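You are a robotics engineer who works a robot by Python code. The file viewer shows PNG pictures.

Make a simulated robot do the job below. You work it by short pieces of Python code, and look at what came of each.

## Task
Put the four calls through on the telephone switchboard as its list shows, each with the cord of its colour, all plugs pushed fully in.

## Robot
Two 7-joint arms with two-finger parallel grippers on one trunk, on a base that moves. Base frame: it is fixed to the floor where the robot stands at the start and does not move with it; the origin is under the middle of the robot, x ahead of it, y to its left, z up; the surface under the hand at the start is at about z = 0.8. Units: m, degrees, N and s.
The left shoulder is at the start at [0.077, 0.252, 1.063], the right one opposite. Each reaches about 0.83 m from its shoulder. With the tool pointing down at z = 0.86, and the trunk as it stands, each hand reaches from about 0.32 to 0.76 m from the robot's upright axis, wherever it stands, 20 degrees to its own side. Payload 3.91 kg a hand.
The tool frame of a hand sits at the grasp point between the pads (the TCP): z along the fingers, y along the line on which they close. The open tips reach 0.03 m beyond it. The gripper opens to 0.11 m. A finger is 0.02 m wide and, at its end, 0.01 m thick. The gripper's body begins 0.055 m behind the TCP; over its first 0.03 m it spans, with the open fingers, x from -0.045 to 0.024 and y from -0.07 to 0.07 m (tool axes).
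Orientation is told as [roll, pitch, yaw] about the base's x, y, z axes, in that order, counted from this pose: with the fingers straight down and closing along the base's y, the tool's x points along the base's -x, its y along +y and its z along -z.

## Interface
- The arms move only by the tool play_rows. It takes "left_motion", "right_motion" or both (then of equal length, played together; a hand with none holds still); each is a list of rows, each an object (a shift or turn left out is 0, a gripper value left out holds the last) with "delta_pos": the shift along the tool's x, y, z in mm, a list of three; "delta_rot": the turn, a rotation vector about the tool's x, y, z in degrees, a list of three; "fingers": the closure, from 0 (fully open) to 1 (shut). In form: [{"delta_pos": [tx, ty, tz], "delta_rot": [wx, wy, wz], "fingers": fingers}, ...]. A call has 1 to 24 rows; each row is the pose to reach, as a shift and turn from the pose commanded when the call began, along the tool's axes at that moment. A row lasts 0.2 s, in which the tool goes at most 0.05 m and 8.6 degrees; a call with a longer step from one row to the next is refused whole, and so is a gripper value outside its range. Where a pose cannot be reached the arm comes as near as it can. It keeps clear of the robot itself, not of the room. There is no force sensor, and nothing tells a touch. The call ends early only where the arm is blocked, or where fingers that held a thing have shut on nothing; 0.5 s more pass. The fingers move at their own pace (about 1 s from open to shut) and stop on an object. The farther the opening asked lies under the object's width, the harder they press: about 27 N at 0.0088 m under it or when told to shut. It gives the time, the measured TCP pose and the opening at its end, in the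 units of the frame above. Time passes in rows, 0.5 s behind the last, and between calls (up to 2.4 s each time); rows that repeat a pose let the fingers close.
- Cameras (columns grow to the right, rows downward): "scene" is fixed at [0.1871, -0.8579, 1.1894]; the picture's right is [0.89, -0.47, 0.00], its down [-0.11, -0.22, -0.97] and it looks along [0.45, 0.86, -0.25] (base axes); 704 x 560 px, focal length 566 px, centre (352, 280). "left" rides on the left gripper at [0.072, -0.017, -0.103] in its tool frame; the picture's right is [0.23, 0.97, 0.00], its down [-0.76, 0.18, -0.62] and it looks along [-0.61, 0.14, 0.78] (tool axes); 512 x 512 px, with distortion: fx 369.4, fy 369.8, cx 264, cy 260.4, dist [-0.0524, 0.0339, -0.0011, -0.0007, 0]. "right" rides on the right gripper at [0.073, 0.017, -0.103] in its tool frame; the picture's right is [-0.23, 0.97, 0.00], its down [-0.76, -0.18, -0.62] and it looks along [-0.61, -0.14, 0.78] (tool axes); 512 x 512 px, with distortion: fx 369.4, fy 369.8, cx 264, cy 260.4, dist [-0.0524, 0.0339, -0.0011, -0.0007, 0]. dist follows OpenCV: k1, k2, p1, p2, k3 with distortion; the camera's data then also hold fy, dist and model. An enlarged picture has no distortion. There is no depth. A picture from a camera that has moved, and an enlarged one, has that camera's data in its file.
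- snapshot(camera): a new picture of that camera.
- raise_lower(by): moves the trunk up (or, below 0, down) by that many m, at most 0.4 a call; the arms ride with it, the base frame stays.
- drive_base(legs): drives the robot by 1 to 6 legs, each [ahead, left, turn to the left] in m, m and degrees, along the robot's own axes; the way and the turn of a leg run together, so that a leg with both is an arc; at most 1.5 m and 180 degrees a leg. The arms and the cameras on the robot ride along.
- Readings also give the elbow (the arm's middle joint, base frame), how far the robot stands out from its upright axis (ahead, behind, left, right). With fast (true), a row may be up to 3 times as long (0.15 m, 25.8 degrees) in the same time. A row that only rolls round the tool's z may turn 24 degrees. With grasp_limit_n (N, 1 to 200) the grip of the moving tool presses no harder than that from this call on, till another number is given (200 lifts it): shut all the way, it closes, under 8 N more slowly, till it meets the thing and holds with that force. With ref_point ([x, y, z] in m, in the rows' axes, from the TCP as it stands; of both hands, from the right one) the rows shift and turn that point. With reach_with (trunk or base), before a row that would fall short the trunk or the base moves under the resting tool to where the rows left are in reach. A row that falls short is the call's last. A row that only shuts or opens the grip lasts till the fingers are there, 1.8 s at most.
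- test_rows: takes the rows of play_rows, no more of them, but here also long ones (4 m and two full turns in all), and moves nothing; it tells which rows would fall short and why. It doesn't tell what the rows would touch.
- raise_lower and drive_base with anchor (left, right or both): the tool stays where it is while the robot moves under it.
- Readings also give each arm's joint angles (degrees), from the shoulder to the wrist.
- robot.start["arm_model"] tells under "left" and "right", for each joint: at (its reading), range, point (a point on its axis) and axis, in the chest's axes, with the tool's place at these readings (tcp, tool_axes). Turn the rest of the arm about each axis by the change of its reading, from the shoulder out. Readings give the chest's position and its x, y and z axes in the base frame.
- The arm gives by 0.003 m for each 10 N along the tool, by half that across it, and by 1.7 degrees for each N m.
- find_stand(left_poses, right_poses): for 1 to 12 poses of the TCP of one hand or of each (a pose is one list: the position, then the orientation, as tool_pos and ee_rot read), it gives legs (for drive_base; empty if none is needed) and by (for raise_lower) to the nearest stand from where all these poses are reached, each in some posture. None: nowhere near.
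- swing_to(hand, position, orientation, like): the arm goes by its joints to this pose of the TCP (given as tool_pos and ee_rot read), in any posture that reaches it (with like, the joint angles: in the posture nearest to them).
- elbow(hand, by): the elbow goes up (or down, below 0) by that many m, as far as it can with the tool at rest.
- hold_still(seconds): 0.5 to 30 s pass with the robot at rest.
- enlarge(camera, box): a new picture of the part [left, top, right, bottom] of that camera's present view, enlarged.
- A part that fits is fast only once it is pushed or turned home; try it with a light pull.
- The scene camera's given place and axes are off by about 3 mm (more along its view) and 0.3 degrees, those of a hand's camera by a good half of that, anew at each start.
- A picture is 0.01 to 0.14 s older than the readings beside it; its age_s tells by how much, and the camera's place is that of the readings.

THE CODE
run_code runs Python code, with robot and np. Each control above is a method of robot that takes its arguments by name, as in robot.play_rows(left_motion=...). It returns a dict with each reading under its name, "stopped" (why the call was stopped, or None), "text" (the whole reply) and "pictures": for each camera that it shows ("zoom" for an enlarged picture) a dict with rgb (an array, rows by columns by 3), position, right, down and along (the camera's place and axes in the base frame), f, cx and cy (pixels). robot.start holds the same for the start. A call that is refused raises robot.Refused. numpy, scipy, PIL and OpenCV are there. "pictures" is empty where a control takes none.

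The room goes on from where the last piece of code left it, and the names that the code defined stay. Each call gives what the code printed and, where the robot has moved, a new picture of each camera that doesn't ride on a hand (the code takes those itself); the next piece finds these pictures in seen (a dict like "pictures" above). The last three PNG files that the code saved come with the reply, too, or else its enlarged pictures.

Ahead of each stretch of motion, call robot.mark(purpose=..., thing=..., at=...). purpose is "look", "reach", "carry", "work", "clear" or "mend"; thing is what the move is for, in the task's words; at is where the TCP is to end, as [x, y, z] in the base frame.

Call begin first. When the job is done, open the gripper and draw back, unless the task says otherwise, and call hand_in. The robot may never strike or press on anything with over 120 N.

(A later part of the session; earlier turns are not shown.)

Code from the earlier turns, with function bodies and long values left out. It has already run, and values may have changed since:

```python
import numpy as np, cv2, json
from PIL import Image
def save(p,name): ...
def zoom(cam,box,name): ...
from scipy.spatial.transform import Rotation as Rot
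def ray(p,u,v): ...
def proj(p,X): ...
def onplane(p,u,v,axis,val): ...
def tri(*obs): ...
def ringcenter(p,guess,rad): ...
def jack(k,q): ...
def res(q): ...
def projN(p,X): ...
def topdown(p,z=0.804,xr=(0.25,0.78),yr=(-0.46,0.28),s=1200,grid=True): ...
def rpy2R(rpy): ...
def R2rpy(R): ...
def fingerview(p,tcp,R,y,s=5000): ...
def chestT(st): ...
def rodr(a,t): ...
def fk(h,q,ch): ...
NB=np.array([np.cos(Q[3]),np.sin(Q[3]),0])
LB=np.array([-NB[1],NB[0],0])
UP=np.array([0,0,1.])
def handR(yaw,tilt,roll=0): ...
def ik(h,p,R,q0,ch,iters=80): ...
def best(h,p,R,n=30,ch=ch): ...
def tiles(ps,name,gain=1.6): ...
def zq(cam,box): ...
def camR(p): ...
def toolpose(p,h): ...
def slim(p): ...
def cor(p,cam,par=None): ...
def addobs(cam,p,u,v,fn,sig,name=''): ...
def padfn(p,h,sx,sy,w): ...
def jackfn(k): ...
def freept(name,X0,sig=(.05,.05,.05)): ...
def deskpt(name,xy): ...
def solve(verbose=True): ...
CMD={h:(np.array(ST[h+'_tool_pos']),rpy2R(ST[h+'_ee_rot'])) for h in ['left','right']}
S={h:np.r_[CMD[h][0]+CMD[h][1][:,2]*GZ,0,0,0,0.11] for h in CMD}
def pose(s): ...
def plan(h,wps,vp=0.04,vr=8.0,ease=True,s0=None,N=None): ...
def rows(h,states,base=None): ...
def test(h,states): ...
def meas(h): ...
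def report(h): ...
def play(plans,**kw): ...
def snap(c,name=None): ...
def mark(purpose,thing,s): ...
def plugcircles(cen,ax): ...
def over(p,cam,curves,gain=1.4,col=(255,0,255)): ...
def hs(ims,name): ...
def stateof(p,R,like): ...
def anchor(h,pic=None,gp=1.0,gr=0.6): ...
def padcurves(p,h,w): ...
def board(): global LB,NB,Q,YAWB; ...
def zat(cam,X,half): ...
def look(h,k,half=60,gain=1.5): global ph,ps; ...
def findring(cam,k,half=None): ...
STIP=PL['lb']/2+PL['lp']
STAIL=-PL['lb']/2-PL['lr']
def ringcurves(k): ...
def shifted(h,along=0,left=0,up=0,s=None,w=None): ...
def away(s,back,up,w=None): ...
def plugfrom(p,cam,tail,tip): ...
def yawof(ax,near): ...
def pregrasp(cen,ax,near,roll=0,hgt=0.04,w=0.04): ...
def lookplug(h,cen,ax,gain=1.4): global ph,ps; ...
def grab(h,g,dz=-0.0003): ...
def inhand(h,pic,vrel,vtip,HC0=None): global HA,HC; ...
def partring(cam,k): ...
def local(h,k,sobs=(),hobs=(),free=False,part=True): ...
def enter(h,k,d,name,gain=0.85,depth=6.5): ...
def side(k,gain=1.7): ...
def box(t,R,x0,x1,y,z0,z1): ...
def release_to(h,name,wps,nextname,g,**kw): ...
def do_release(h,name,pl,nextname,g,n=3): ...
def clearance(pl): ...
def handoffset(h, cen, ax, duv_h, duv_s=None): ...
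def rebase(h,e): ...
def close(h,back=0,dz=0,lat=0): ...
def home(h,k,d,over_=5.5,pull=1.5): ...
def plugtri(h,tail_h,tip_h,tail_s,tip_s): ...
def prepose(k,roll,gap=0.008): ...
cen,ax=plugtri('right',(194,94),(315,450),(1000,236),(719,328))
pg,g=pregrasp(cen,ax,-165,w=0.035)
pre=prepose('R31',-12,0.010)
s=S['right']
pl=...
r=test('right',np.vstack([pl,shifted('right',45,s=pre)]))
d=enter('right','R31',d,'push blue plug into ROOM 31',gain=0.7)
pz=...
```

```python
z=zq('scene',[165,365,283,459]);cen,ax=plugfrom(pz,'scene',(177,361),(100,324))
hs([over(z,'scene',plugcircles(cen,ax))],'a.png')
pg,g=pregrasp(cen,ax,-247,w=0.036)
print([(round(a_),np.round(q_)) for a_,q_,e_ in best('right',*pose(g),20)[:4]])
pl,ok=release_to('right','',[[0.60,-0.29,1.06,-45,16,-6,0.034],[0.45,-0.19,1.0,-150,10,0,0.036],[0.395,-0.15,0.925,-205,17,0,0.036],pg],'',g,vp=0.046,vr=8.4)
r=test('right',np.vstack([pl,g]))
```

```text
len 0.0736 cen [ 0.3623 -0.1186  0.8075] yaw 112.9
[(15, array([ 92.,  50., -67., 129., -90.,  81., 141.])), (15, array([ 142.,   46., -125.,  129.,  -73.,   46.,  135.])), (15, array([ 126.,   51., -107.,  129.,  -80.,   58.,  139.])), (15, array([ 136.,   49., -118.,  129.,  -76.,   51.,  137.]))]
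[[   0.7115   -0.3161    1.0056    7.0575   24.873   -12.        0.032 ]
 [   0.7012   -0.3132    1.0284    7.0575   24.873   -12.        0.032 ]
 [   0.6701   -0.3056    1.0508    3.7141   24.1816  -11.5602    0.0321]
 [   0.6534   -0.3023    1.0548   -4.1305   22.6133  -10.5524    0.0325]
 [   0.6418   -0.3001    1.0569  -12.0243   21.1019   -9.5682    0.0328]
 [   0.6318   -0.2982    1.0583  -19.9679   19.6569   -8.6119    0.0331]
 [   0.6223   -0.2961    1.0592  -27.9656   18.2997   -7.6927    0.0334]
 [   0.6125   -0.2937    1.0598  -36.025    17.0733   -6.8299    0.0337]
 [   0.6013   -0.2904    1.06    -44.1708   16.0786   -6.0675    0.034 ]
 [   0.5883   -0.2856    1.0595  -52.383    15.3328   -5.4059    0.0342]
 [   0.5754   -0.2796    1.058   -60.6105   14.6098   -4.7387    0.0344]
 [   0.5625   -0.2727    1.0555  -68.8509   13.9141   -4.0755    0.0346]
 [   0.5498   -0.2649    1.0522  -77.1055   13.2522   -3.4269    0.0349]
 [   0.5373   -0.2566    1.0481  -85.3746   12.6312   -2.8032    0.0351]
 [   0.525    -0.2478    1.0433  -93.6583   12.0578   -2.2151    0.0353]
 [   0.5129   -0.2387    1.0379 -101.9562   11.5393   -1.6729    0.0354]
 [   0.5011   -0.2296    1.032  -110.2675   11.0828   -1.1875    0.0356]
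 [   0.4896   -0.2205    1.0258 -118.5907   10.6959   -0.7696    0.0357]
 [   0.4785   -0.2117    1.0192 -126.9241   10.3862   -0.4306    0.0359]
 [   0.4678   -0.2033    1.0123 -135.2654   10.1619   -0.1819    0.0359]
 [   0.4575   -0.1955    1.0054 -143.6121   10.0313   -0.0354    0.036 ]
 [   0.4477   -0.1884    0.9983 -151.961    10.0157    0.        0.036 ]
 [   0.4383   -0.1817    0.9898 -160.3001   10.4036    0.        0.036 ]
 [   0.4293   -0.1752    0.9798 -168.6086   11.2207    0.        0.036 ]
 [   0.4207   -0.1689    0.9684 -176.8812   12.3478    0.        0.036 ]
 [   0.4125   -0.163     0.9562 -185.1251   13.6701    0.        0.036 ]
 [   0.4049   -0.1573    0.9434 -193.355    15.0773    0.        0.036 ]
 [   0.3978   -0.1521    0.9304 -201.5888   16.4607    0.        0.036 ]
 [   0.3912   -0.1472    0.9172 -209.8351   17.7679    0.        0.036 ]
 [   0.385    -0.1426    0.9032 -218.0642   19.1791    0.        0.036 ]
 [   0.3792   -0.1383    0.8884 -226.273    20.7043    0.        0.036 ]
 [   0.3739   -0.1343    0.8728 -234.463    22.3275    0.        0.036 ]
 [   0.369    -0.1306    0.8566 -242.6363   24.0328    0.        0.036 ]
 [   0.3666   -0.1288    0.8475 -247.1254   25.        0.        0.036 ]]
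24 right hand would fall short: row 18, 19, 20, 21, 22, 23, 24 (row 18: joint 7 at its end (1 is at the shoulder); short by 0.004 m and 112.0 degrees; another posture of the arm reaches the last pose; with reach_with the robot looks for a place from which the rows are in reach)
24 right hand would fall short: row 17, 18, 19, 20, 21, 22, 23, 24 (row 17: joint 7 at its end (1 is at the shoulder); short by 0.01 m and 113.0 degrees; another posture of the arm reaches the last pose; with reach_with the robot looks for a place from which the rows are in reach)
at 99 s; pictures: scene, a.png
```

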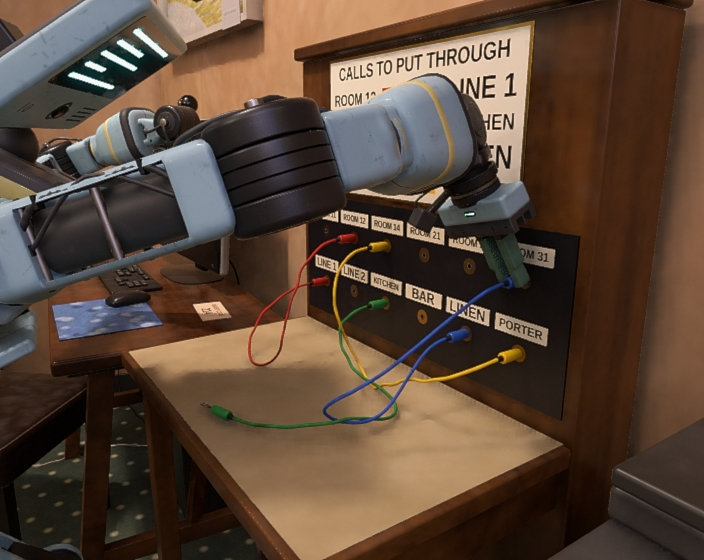

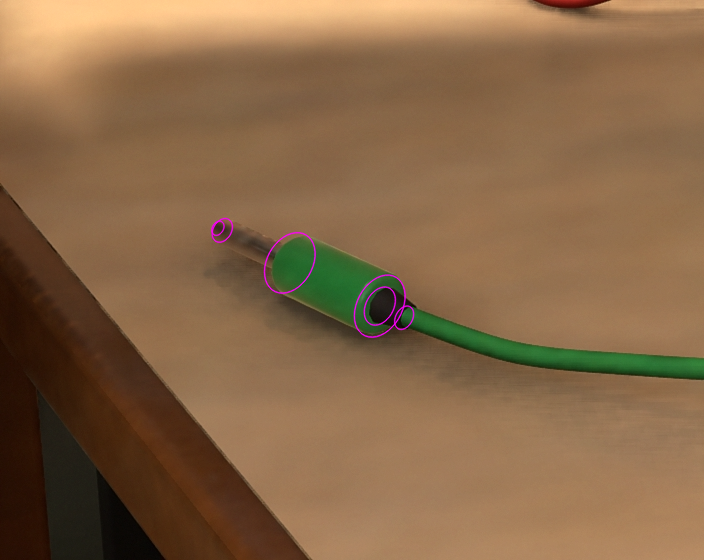

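```python
def rows(h,states,base=None):
    p0,R0_=base or CMD[h];out=[];prev=np.zeros(3)
    for s in states:
        p,R=pose(s);rv=Rot.from_matrix(R0_.T@R).as_rotvec(degrees=True);n=np.linalg.norm(rv)
        if n>1:
            alt=rv*(n-360)/n
            if np.linalg.norm(alt-prev)<np.linalg.norm(rv-prev): rv=alt
        prev=rv
        out.append(dict(delta_pos=[float(v) for v in R0_.T@(p-p0)*1000],delta_rot=[float(v) for v in rv],fingers=float(np.clip(1-s[6]/0.11,0,1))))
    return out
r=test('right',np.vstack([pl,g]))
if 'every row' in r['text']:
    mark('clear','blue cord plug in ROOM 31',pl[13]);play({'right':pl[:14]})
    mark('reach','green cord second plug',g);play({'right':pl[14:]})
    lookplug('right',cen,ax)
```

```text
24 every row is in reach
right g [ 0.537  -0.2573  1.0476] err mm [-0.3 -0.6 -0.5] deg [-0.18 -0.09 -0.24] w 0.0356 q [156.8, 34.9, -107.9, 86.3, -70.2, 105.7, -48.0] elb [0.3193, -0.4203, 1.2178] t 102.5
right g [ 0.3659 -0.1275  0.847 ] err mm [-0.7  1.4 -0.4] deg [-0.16  0.13 -0.19] w 0.0356 q [146.7, 48.6, -122.2, 129.6, -66.6, 51.1, 133.4] elb [0.3022, -0.4849, 1.1471] t 106.9
in hand [ 0.008  -0.0005  0.0655] [-0.9067  0.0019  0.4217] meas-cmd [-1.   1.4 -1. ]
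at 107 s; pictures: scene, h.png, a.png
```

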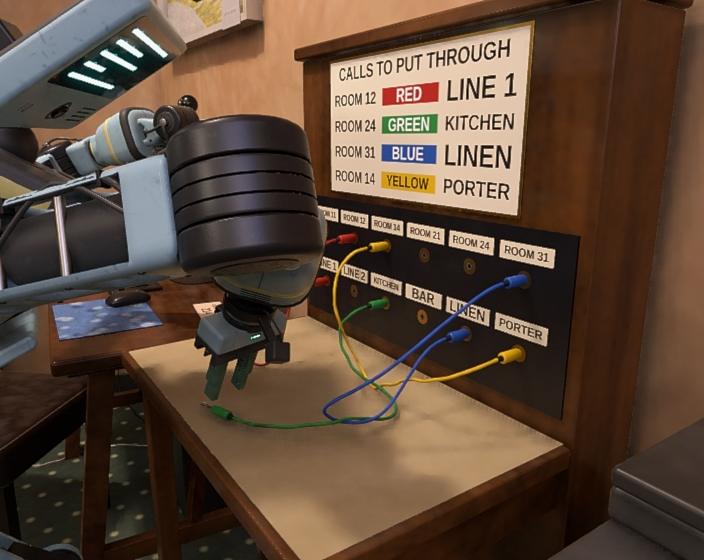

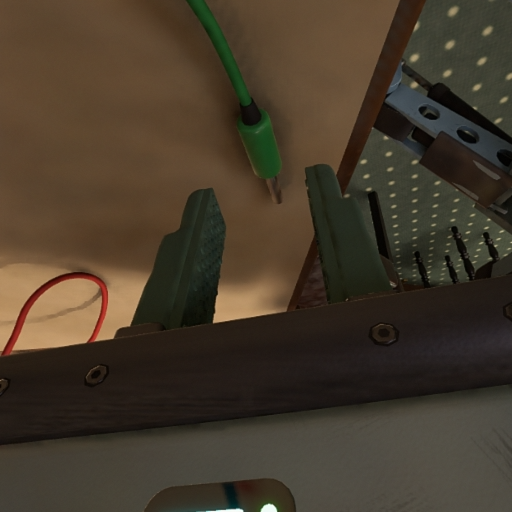

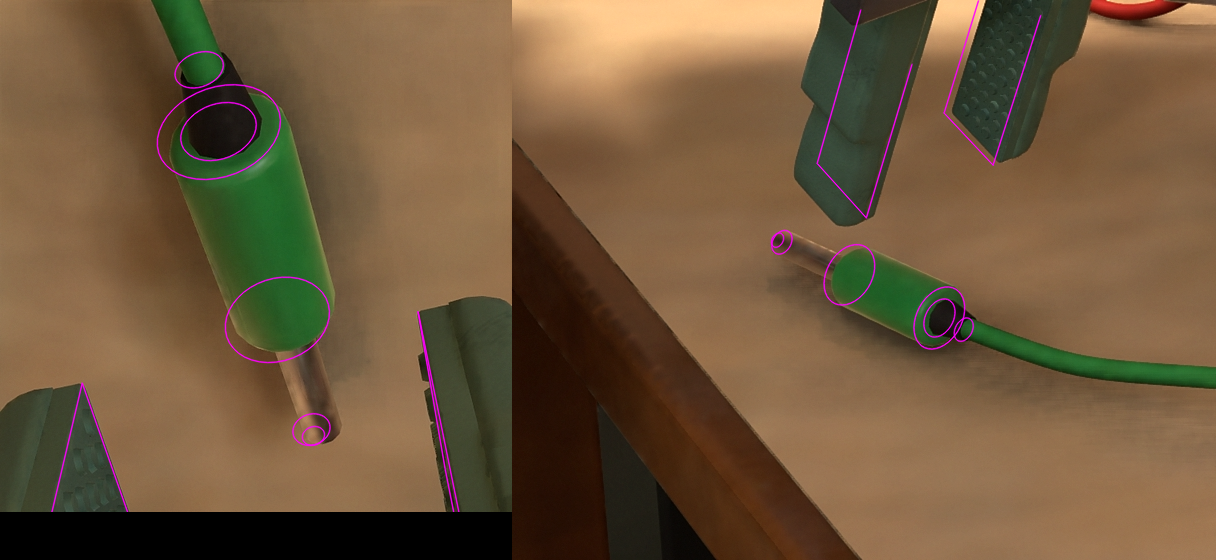

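```python
e=handoffset('right',cen,ax,np.array([7,-2]),np.array([6,0]))
rebase('right',e*0.4)
cen=cen+np.array([0.0003,0,0])
pg,g=pregrasp(cen,ax,-247,w=0.035);g[3]+=0.5
grab('right',g,dz=-0.0004);lookplug('right',cen,ax)
```

```text
true-cmd [-0.1  1.5 -0.8]
right g [ 0.3632 -0.1246  0.8075] err mm [-0.7 -3.1  0.5] deg [-0.18 -0.08 -0.17] w 0.0139 q [143.3, 45.8, -126.3, 128.9, -71.9, 45.7, 134.1] elb [0.3147, -0.4733, 1.1331] t 108.6
in hand [-0.0035 -0.0019  0.0287] [-0.9076 -0.0085  0.4198] meas-cmd [-1.3 -1.8  1.2]
at 109 s; pictures: scene, h.png, a.png
```

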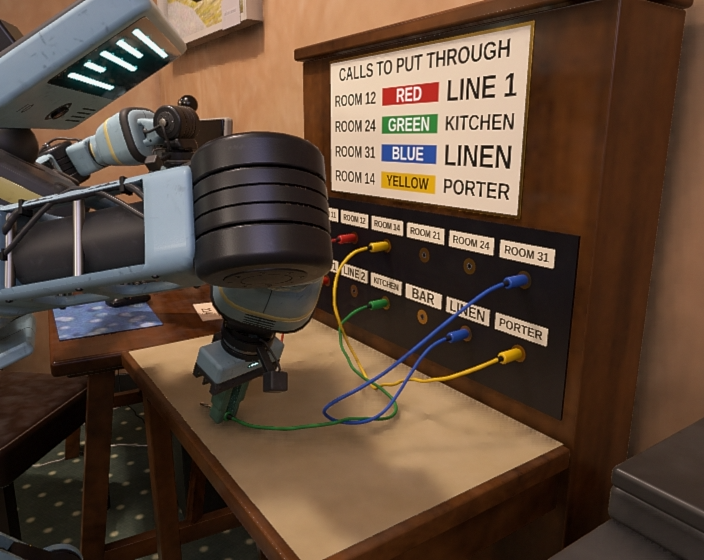

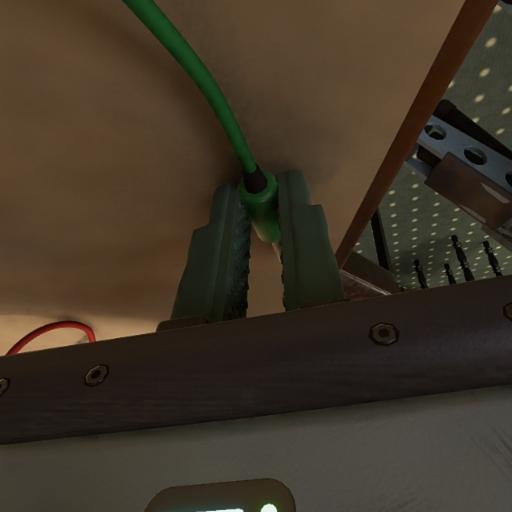

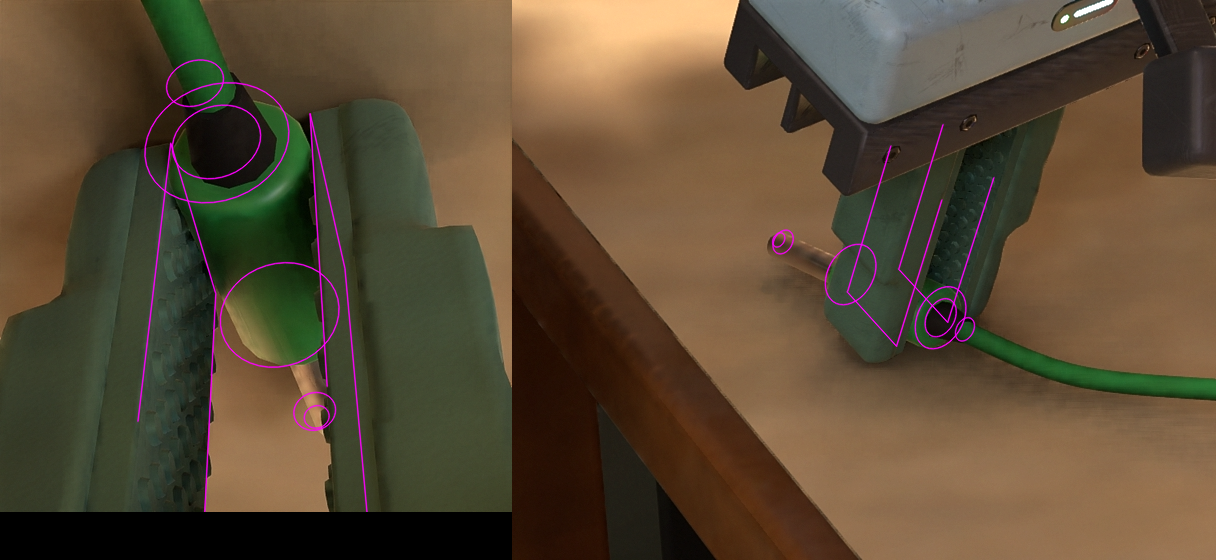

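```python
inhand('right',ph,188,434,HC0=[-0.004,0,0.0285])
pre=prepose('R24',-5,0.010);s=S['right']
pl=plan('right',[s+[0.008,-0.002,0.05,14,-3,0,0],[0.44,-0.15,0.96,-150,12,0,0],[0.53,-0.195,1.015,-65,17,-2,0],pre+np.r_[-NB*0.055+LB*0.008+UP*0.01,-17,-1.5,1,0],pre],vr=8.4,vp=0.04)
print(pl,clearance(pl));r=test('right',np.vstack([pl,shifted('right',45,s=pre)]))
if 'every row' in r['text']:
    mark('carry','green cord plug to ROOM 24',shifted('right',39,s=pre));play({'right':pl[:21]})
    snap('right','h');tiles([zq('scene',[250,230,540,460])],'c.png',1.3)
```

```text
up mm, pitch [ 0.8588 -0.2067] HC [-0.0044  0.      0.0277] HA [-0.9048  0.      0.4259]
[[   0.3661   -0.1219    0.825  -242.2145   23.9795    0.        0.    ]
 [   0.3708   -0.1231    0.8535 -234.1635   22.2684    0.        0.    ]
 [   0.3762   -0.1247    0.8702 -226.0474   20.8952    0.        0.    ]
 [   0.3819   -0.1266    0.8846 -217.9324   19.5151    0.        0.    ]
 [   0.388    -0.1287    0.8974 -209.8148   18.1497    0.        0.    ]
 [   0.3944   -0.1311    0.9086 -201.6891   16.8343    0.        0.    ]
 [   0.4011   -0.1337    0.9187 -193.55     15.6042    0.        0.    ]
 [   0.4081   -0.1365    0.9277 -185.3936   14.4952    0.        0.    ]
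 [   0.4152   -0.1394    0.9359 -177.2173   13.5438    0.        0.    ]
 [   0.4226   -0.1425    0.9435 -169.0208   12.7876    0.        0.    ]
 [   0.43     -0.1457    0.9508 -160.8062   12.2652    0.        0.    ]
 [   0.4376   -0.149     0.9578 -152.5788   12.0157    0.        0.    ]
 [   0.4453   -0.1524    0.9649 -144.3475   12.0351   -0.0153    0.    ]
 [   0.4532   -0.1561    0.9722 -136.1183   12.2032   -0.088     0.    ]
 [   0.4613   -0.1602    0.9795 -127.8936   12.4942   -0.2127    0.    ]
 [   0.4696   -0.1646    0.9867 -119.6755   12.8907   -0.3809    0.    ]
 [   0.478    -0.1691    0.9934 -111.4648   13.3757   -0.5841    0.    ]
 [   0.4867   -0.1737    0.9996 -103.2621   13.9324   -0.8139    0.    ]
 [   0.4956   -0.1784    1.005   -95.0671   14.5441   -1.0621    0.    ]
 [   0.5047   -0.1831    1.0095  -86.8789   15.1945   -1.3206    0.    ]
 [   0.514    -0.1877    1.0127  -78.696    15.8674   -1.5812    0.    ]
 [   0.5235   -0.1921    1.0146  -70.5167   16.5466   -1.8358    0.    ]
 [   0.5331   -0.1964    1.015   -62.3405   17.2294   -2.0777    0.    ]
 [   0.5422   -0.2011    1.015   -54.1884   18.0721   -2.3237    0.    ]
 [   0.551    -0.2061    1.015   -46.0645   19.0709   -2.5831    0.    ]
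 [   0.5602   -0.2111    1.0149  -37.9615   20.1598   -2.8596    0.    ]
 [   0.5703   -0.2156    1.0148  -29.8692   21.2733   -3.1568    0.    ]
 [   0.5821   -0.2192    1.0147  -21.7762   22.3468   -3.4786    0.    ]
 [   0.596    -0.2216    1.0146  -13.6707   23.3152   -3.8287    0.    ]
 [   0.6143   -0.2227    1.0134   -5.546    24.1286   -4.2253    0.    ]
 [   0.6421   -0.2233    1.0079    2.5849   24.841    -4.7137    0.    ]
 [   0.6589   -0.2234    1.0045    7.0575   25.2067   -5.        0.    ]] [0.249 0.229 0.212 0.196 0.184 0.175 0.168 0.164 0.162 0.157 0.148 0.141
 0.136 0.133 0.132 0.133 0.137 0.142 0.148 0.145 0.141 0.133 0.127 0.122
 0.119 0.118 0.116 0.114 0.108 0.094 0.071 0.057]
24 every row is in reach
right g [ 0.5156 -0.1881  1.011 ] err mm [ 1.5 -0.3 -1.7] deg [-0.21 -0.18 -0.01] w 0.0138 q [147.4, 30.0, -97.1, 95.4, -76.7, 107.4, -38.4] elb [0.3518, -0.3928, 1.1908] t 113.1
at 113 s; pictures: scene, ih.png, h.png, c.png
```

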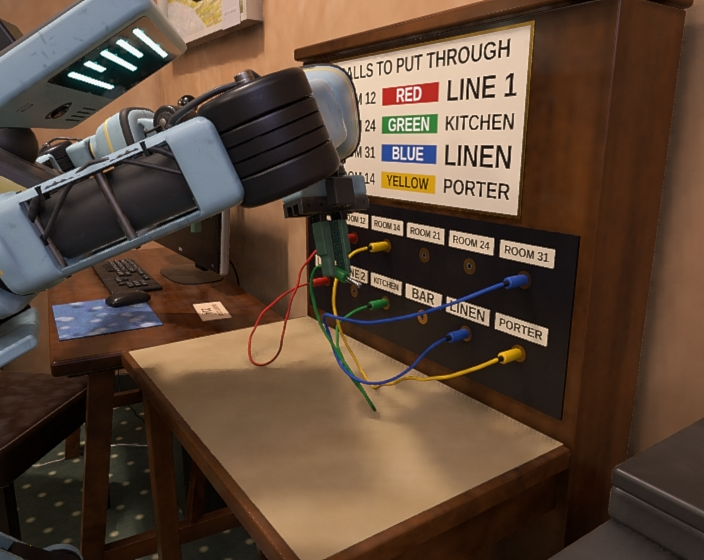

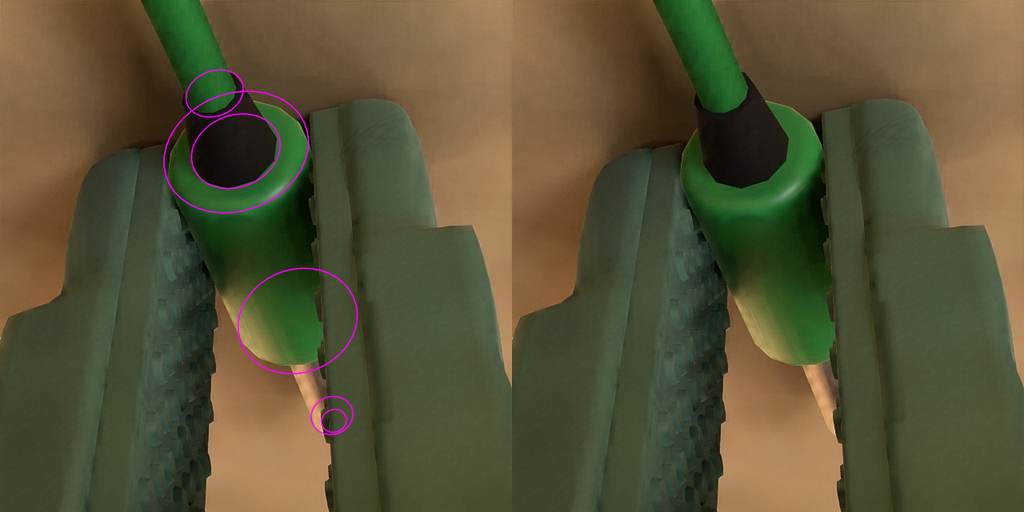

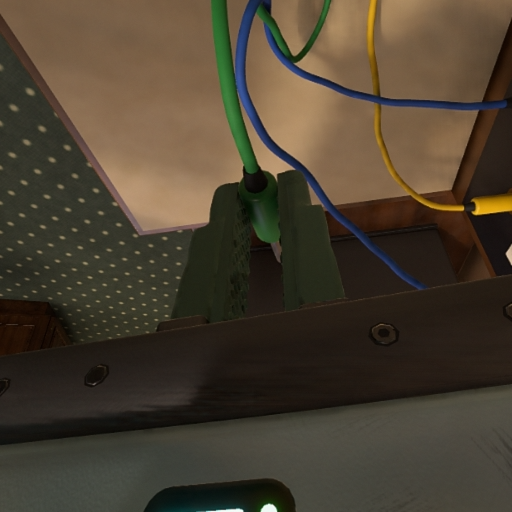

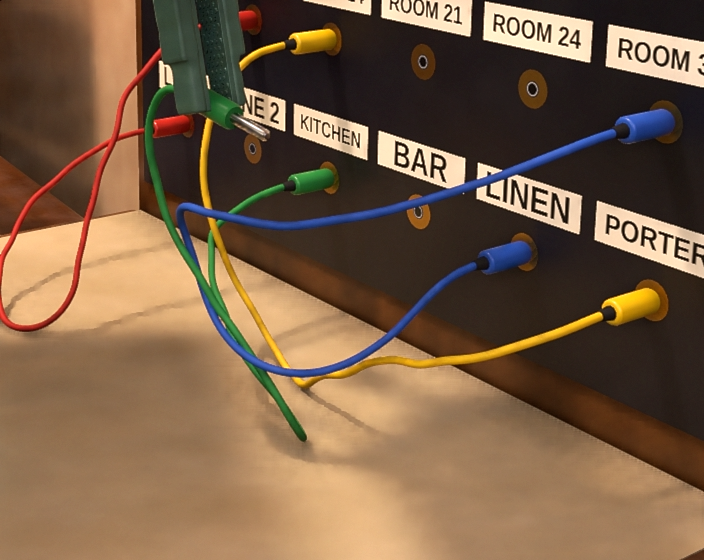

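```python
play({'right':pl[21:]})
d,axx,rings=local('right','R24');look('right','R24')
```

```text
right g [ 0.6605 -0.2251  1.0047] err mm [ 1.6 -1.7  0.2] deg [-0.21 -0.23  0.18] w 0.0139 q [140.7, 37.3, -94.7, 86.1, -96.3, 81.8, -139.2] elb [0.3455, -0.431, 1.15] t 115.9
 ring BAR [-13.   -2.2] [0.987 0.982]
 partring R24 [-5.1 -2.5] inliers 218 of 413
x [-0.3  0.3  0.4  0.9  0.   0.1  0.   0.   0.   0.   0. ] res [0.4 0.2]
FIT tip-jack along,left,up mm [-6.82 -2.21 -1.24] axis yaw,pitch err [0.31 0.17] cmd [-10.   0.   0.]
tip-jack along,left,up mm [-6.55 -2.75 -1.68] axis yaw,pitch err [0.29 0.14] meas-cmd [ 3.7 -2.5 -1.8]
at 116 s; pictures: scene, h.png, a.png, b.png
```

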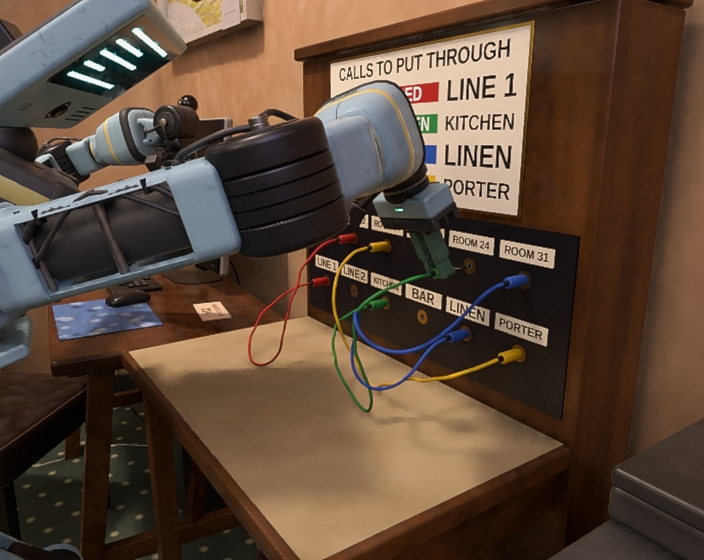

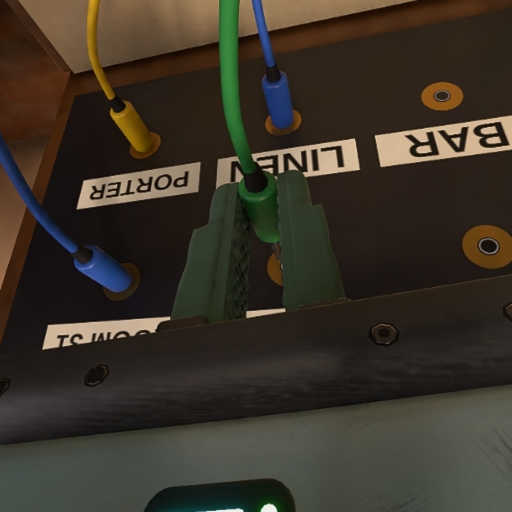

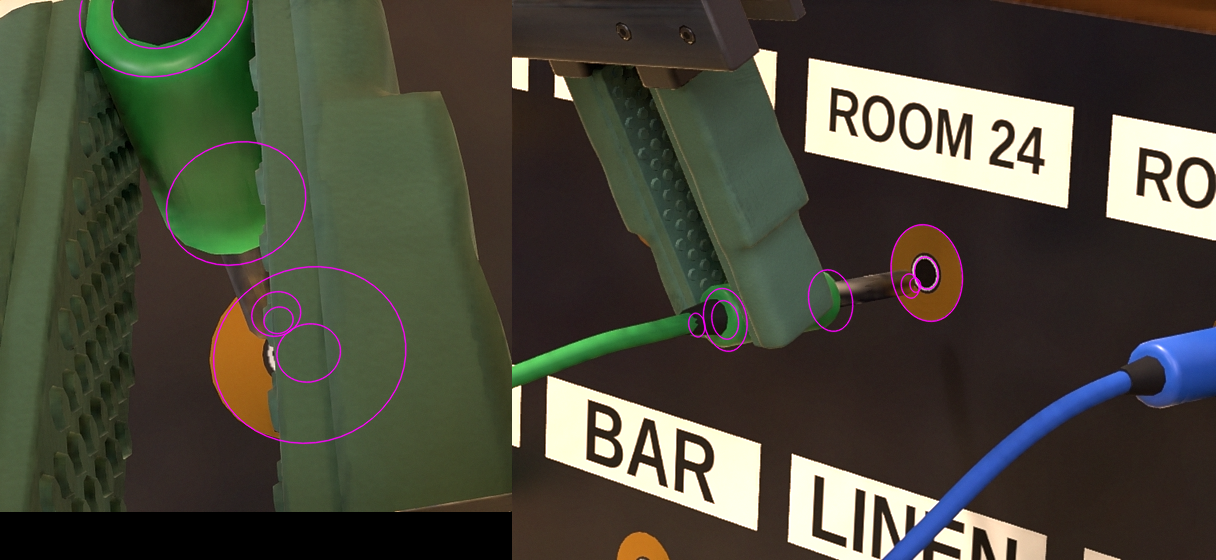

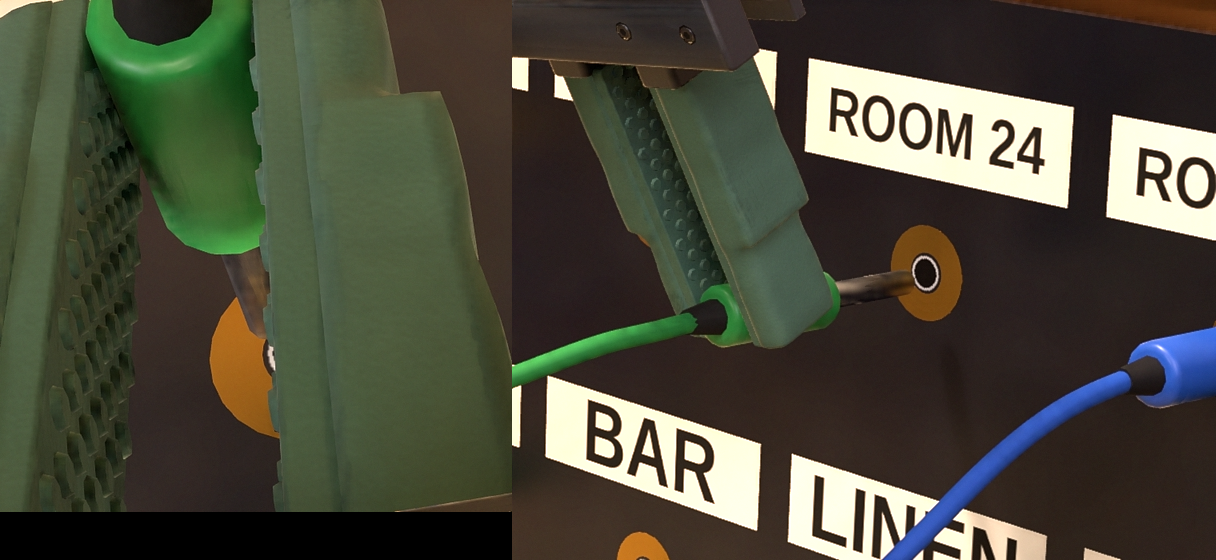

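```python
d,axx,rings=local('right','R24',[(ps,(909-512,281.5),STIP),(ps,(690-512,323),STAIL)])
d=enter('right','R24',d,'push green plug into ROOM 24',gain=0.75);look('right','R24')
if d[0]>3.8 and np.hypot(d[1],d[2])<1.4:
    home('right','R24',d)
```

```text
ring BAR [-13.   -2.2] [0.987 0.982]
 partring R24 [-5.1 -2.6] inliers 218 of 413
x [-0.9  0.5  0.5  0.7 -0.5 -0.3  0.5  0.2 -0.1 -0.2 -0.1] res [0.4 0.2 0.4 0.4]
FIT tip-jack along,left,up mm [-7.69 -2.04 -0.93] axis yaw,pitch err [0.24 0.36] cmd [-10.   0.   0.]
right g [ 0.6731 -0.2209  1.0051] err mm [ 0.3 -0.8 -0.1] deg [-0.23 -0.14  0.18] w 0.0139 q [140.2, 35.2, -94.5, 82.4, -96.3, 81.5, -140.7] elb [0.3522, -0.4191, 1.1487] t 116.9
 ring BAR [13.8 17.1] [0.985 0.979]
 partring R24 [26.  10.7] inliers 266 of 515
x [-1.2 -1.8 -0.2  0.2  0.6  0.   0.   0.   0.   0.   0. ] res [0.4 0.5]
FIT tip-jack along,left,up mm [ 4.26  0.65 -0.26] axis yaw,pitch err [0.29 0.03] cmd [4.2 1.5 0.7]
tip-jack along,left,up mm [6.03 2.59 0.18] axis yaw,pitch err [0.29 0.17] meas-cmd [ 1.6  1.  -0.7]
right g [ 0.6971 -0.2184  1.0058] err mm [-5.7 -2.   0.7] deg [-0.17  0.58  0.26] w 0.0138 q [139.0, 30.7, -94.2, 73.1, -95.5, 81.2, -145.6] elb [0.3654, -0.3943, 1.149] t 118.1
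right g [ 0.6978 -0.2186  1.0054] err mm [ 1.6 -1.4  0.2] deg [-0.14 -0.12  0.22] w 0.0138 q [139.1, 31.5, -94.1, 74.7, -96.2, 80.8, -144.6] elb [0.3639, -0.4021, 1.1522] t 118.9
at 119 s; pictures: scene, a.png, b.png, side.png
```

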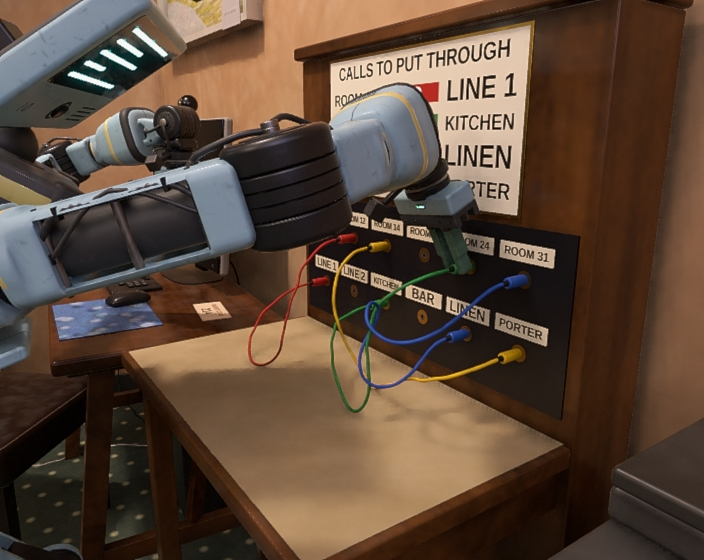

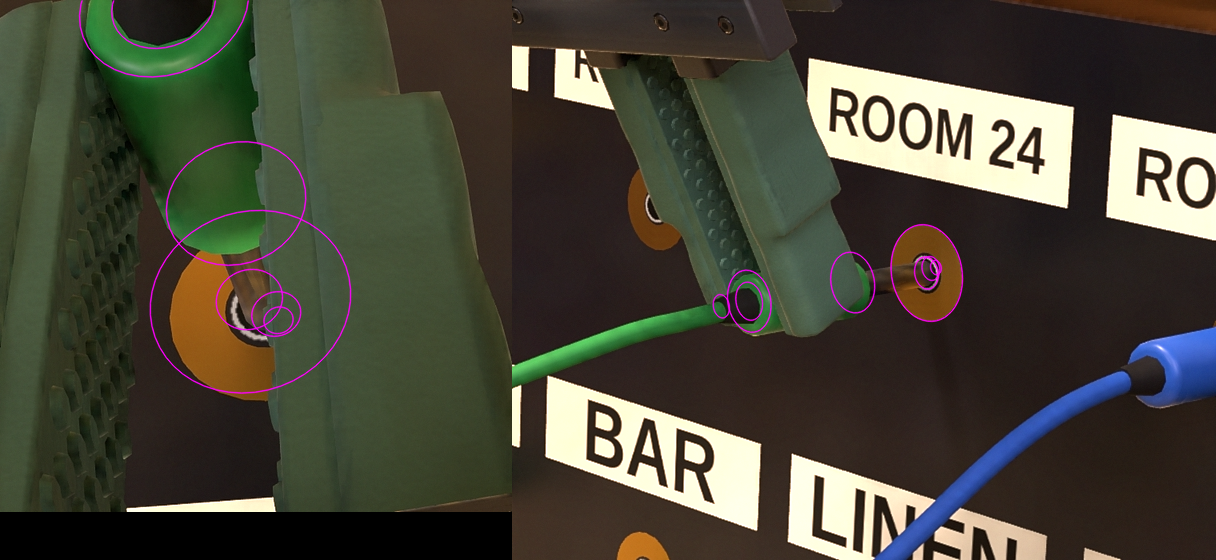

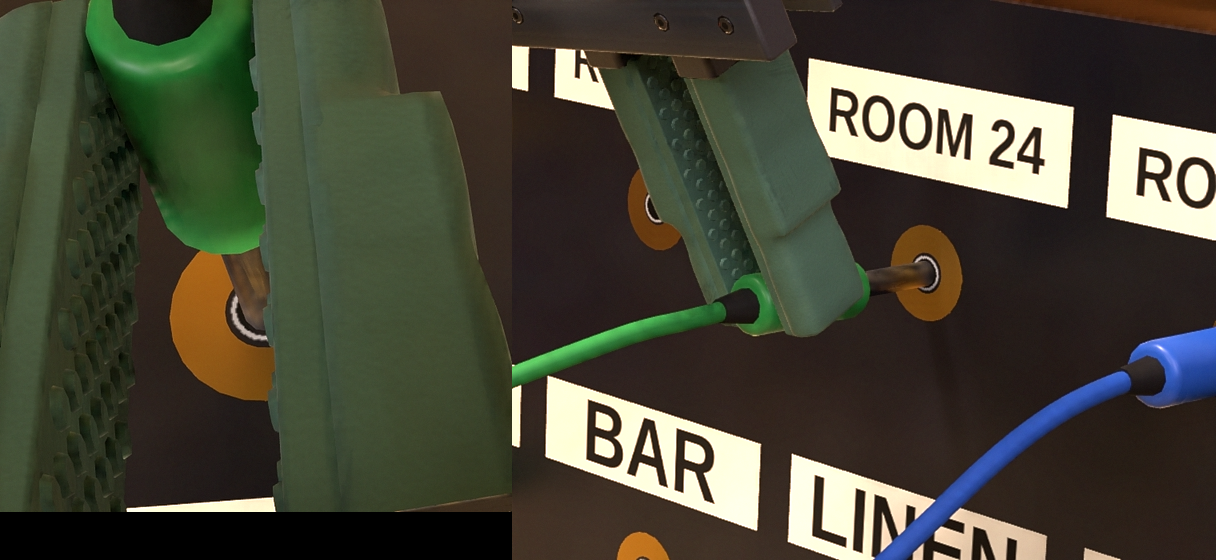

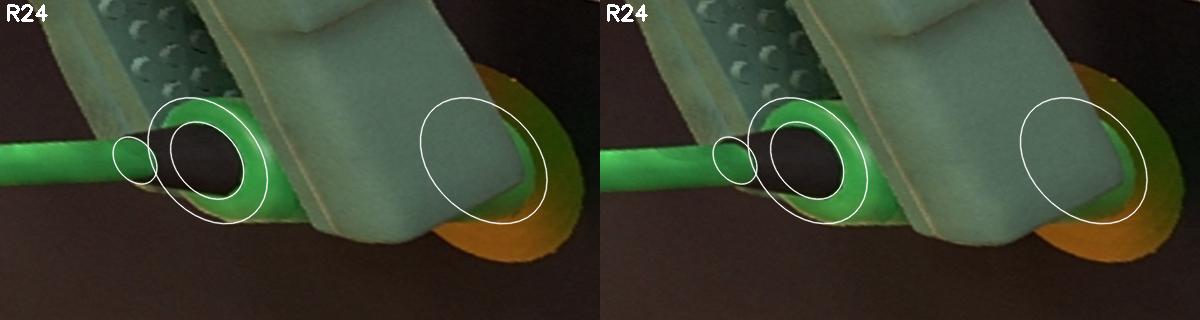

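```python
pl,ok=release_to('right','',[[0.60,-0.22,1.075,5,20,-2,0.07],[0.44,-0.20,1.06,0,12,0,0.11]],'',g,vp=0.044,vr=8.3)
if ok:
    mark('clear','green cord plug in ROOM 24',pl[-1]);play({'right':pl})
    ks=[('R12','L1'),('R24','KIT'),('R31','LIN'),('R14','POR')]
    Image.fromarray(np.vstack([np.hstack([side(a_),side(b_)]) for a_,b_ in ks])).save('side.png')
    tiles([zq('scene',[240,180,590,458])],'c.png',1.3);snap('right','h')
```

```text
[[ 0.6976 -0.217   1.0052  7.0575 25.2067 -5.      0.032 ]
 [ 0.6902 -0.2163  1.0261  7.0575 25.2067 -5.      0.032 ]
 [ 0.6632 -0.2166  1.0553  6.8636 24.6706 -4.6458  0.0362]
 [ 0.6252 -0.2192  1.0713  5.7725 21.799  -2.8801  0.0578]
 [ 0.584  -0.2198  1.075   4.5398 19.072  -1.6791  0.0755]
 [ 0.5426 -0.2172  1.0743  3.3097 16.7878 -0.9272  0.0886]
 [ 0.5017 -0.212   1.0714  2.0328 14.7127 -0.3594  0.0994]
 [ 0.4615 -0.2047  1.0651  0.7248 12.8869 -0.0466  0.1072]
 [ 0.44   -0.2     1.06    0.     12.      0.      0.11  ]]
9 every row is in reach
right g [ 0.4407 -0.2026  1.0587] err mm [ 0.6 -2.6 -1.3] deg [-0.1  -0.1  -0.02] w 0.1098 q [153.2, 47.8, -87.4, 117.3, -71.1, 98.9, -108.7] elb [0.2859, -0.479, 1.1897] t 121.1
at 121 s; pictures: scene, side.png, c.png, h.png
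```

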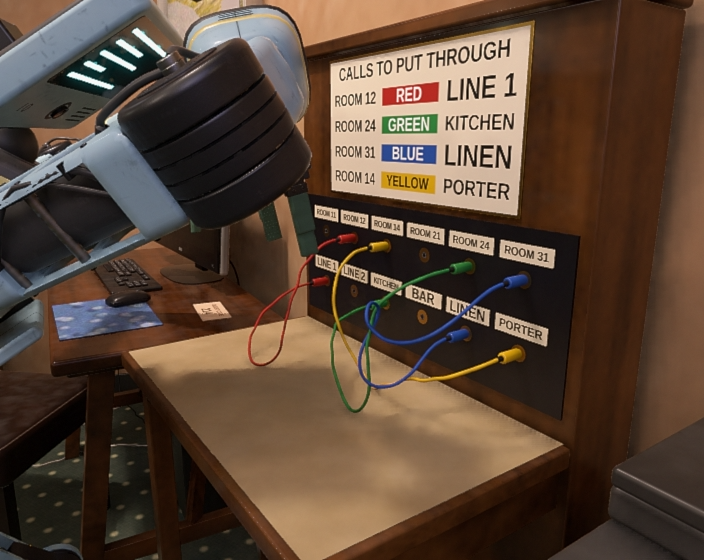

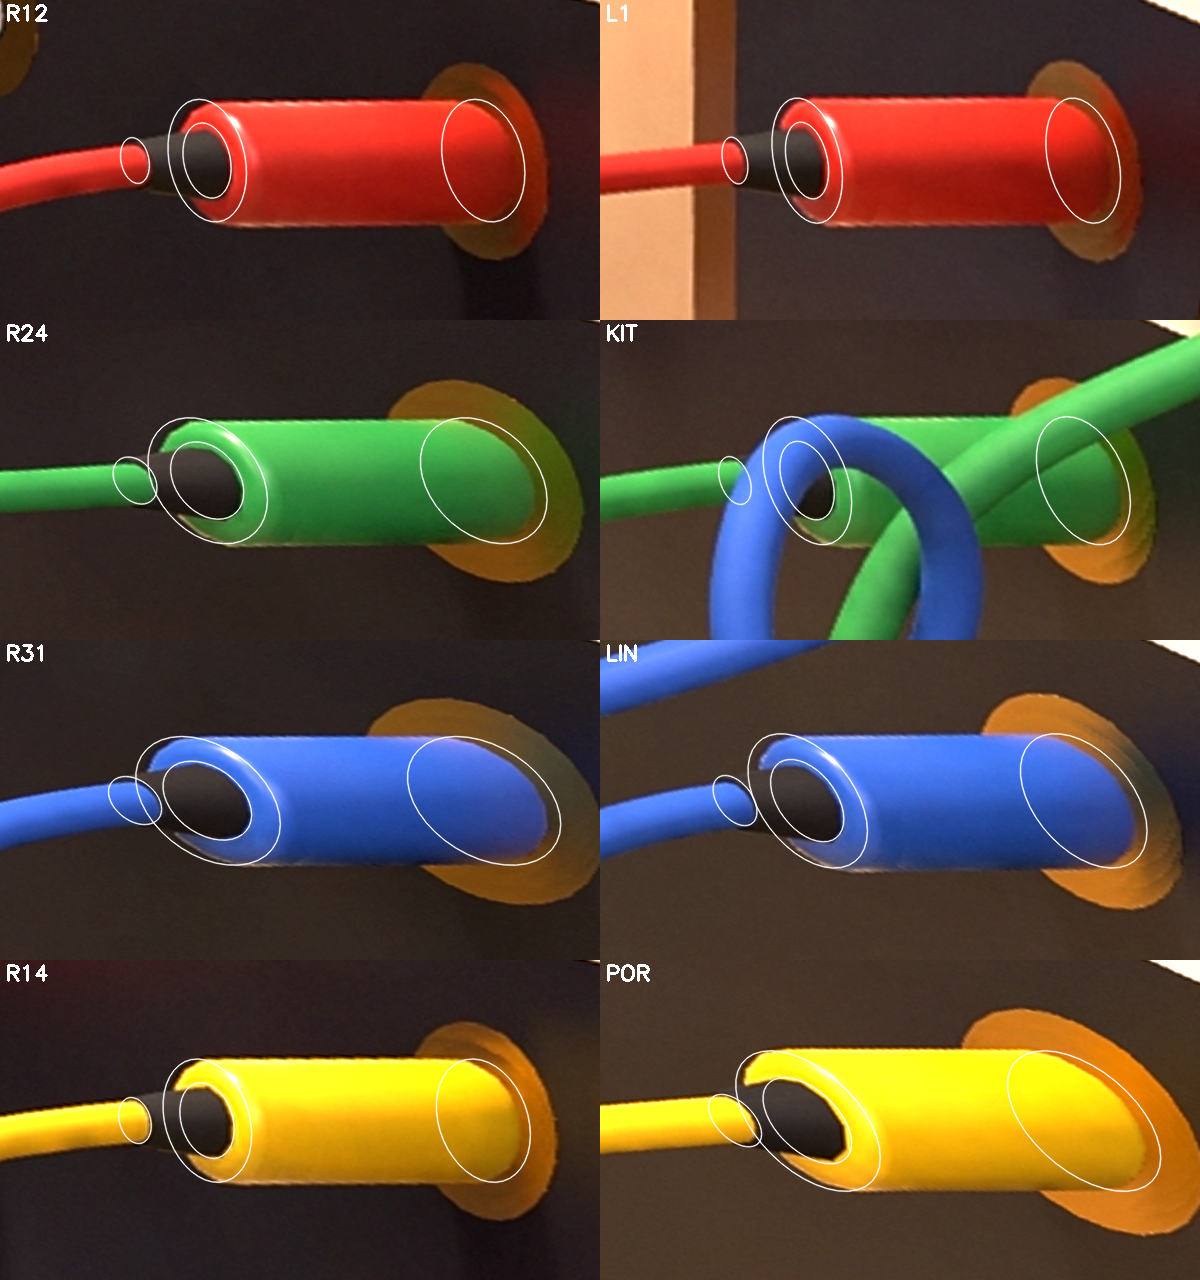

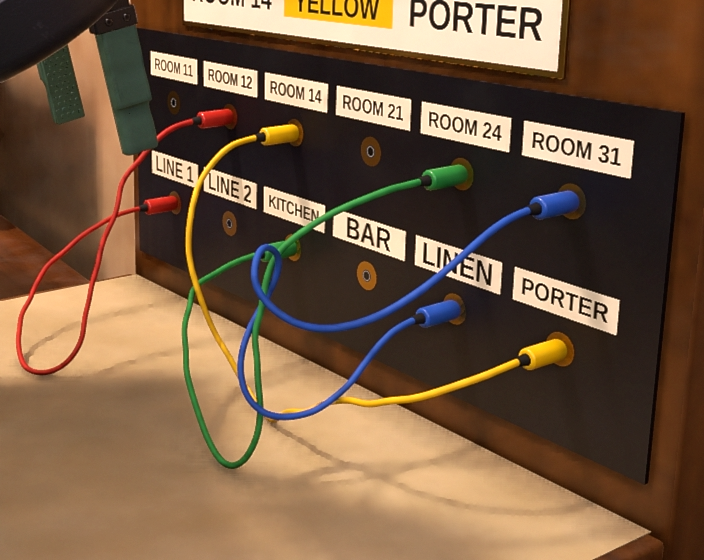

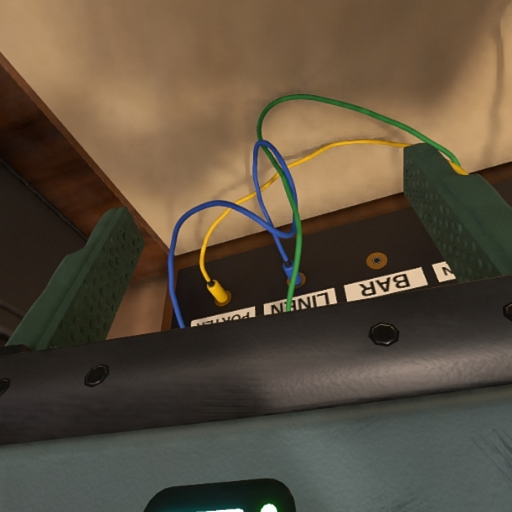

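Request:
hand_in()

```text
Handed in.
```

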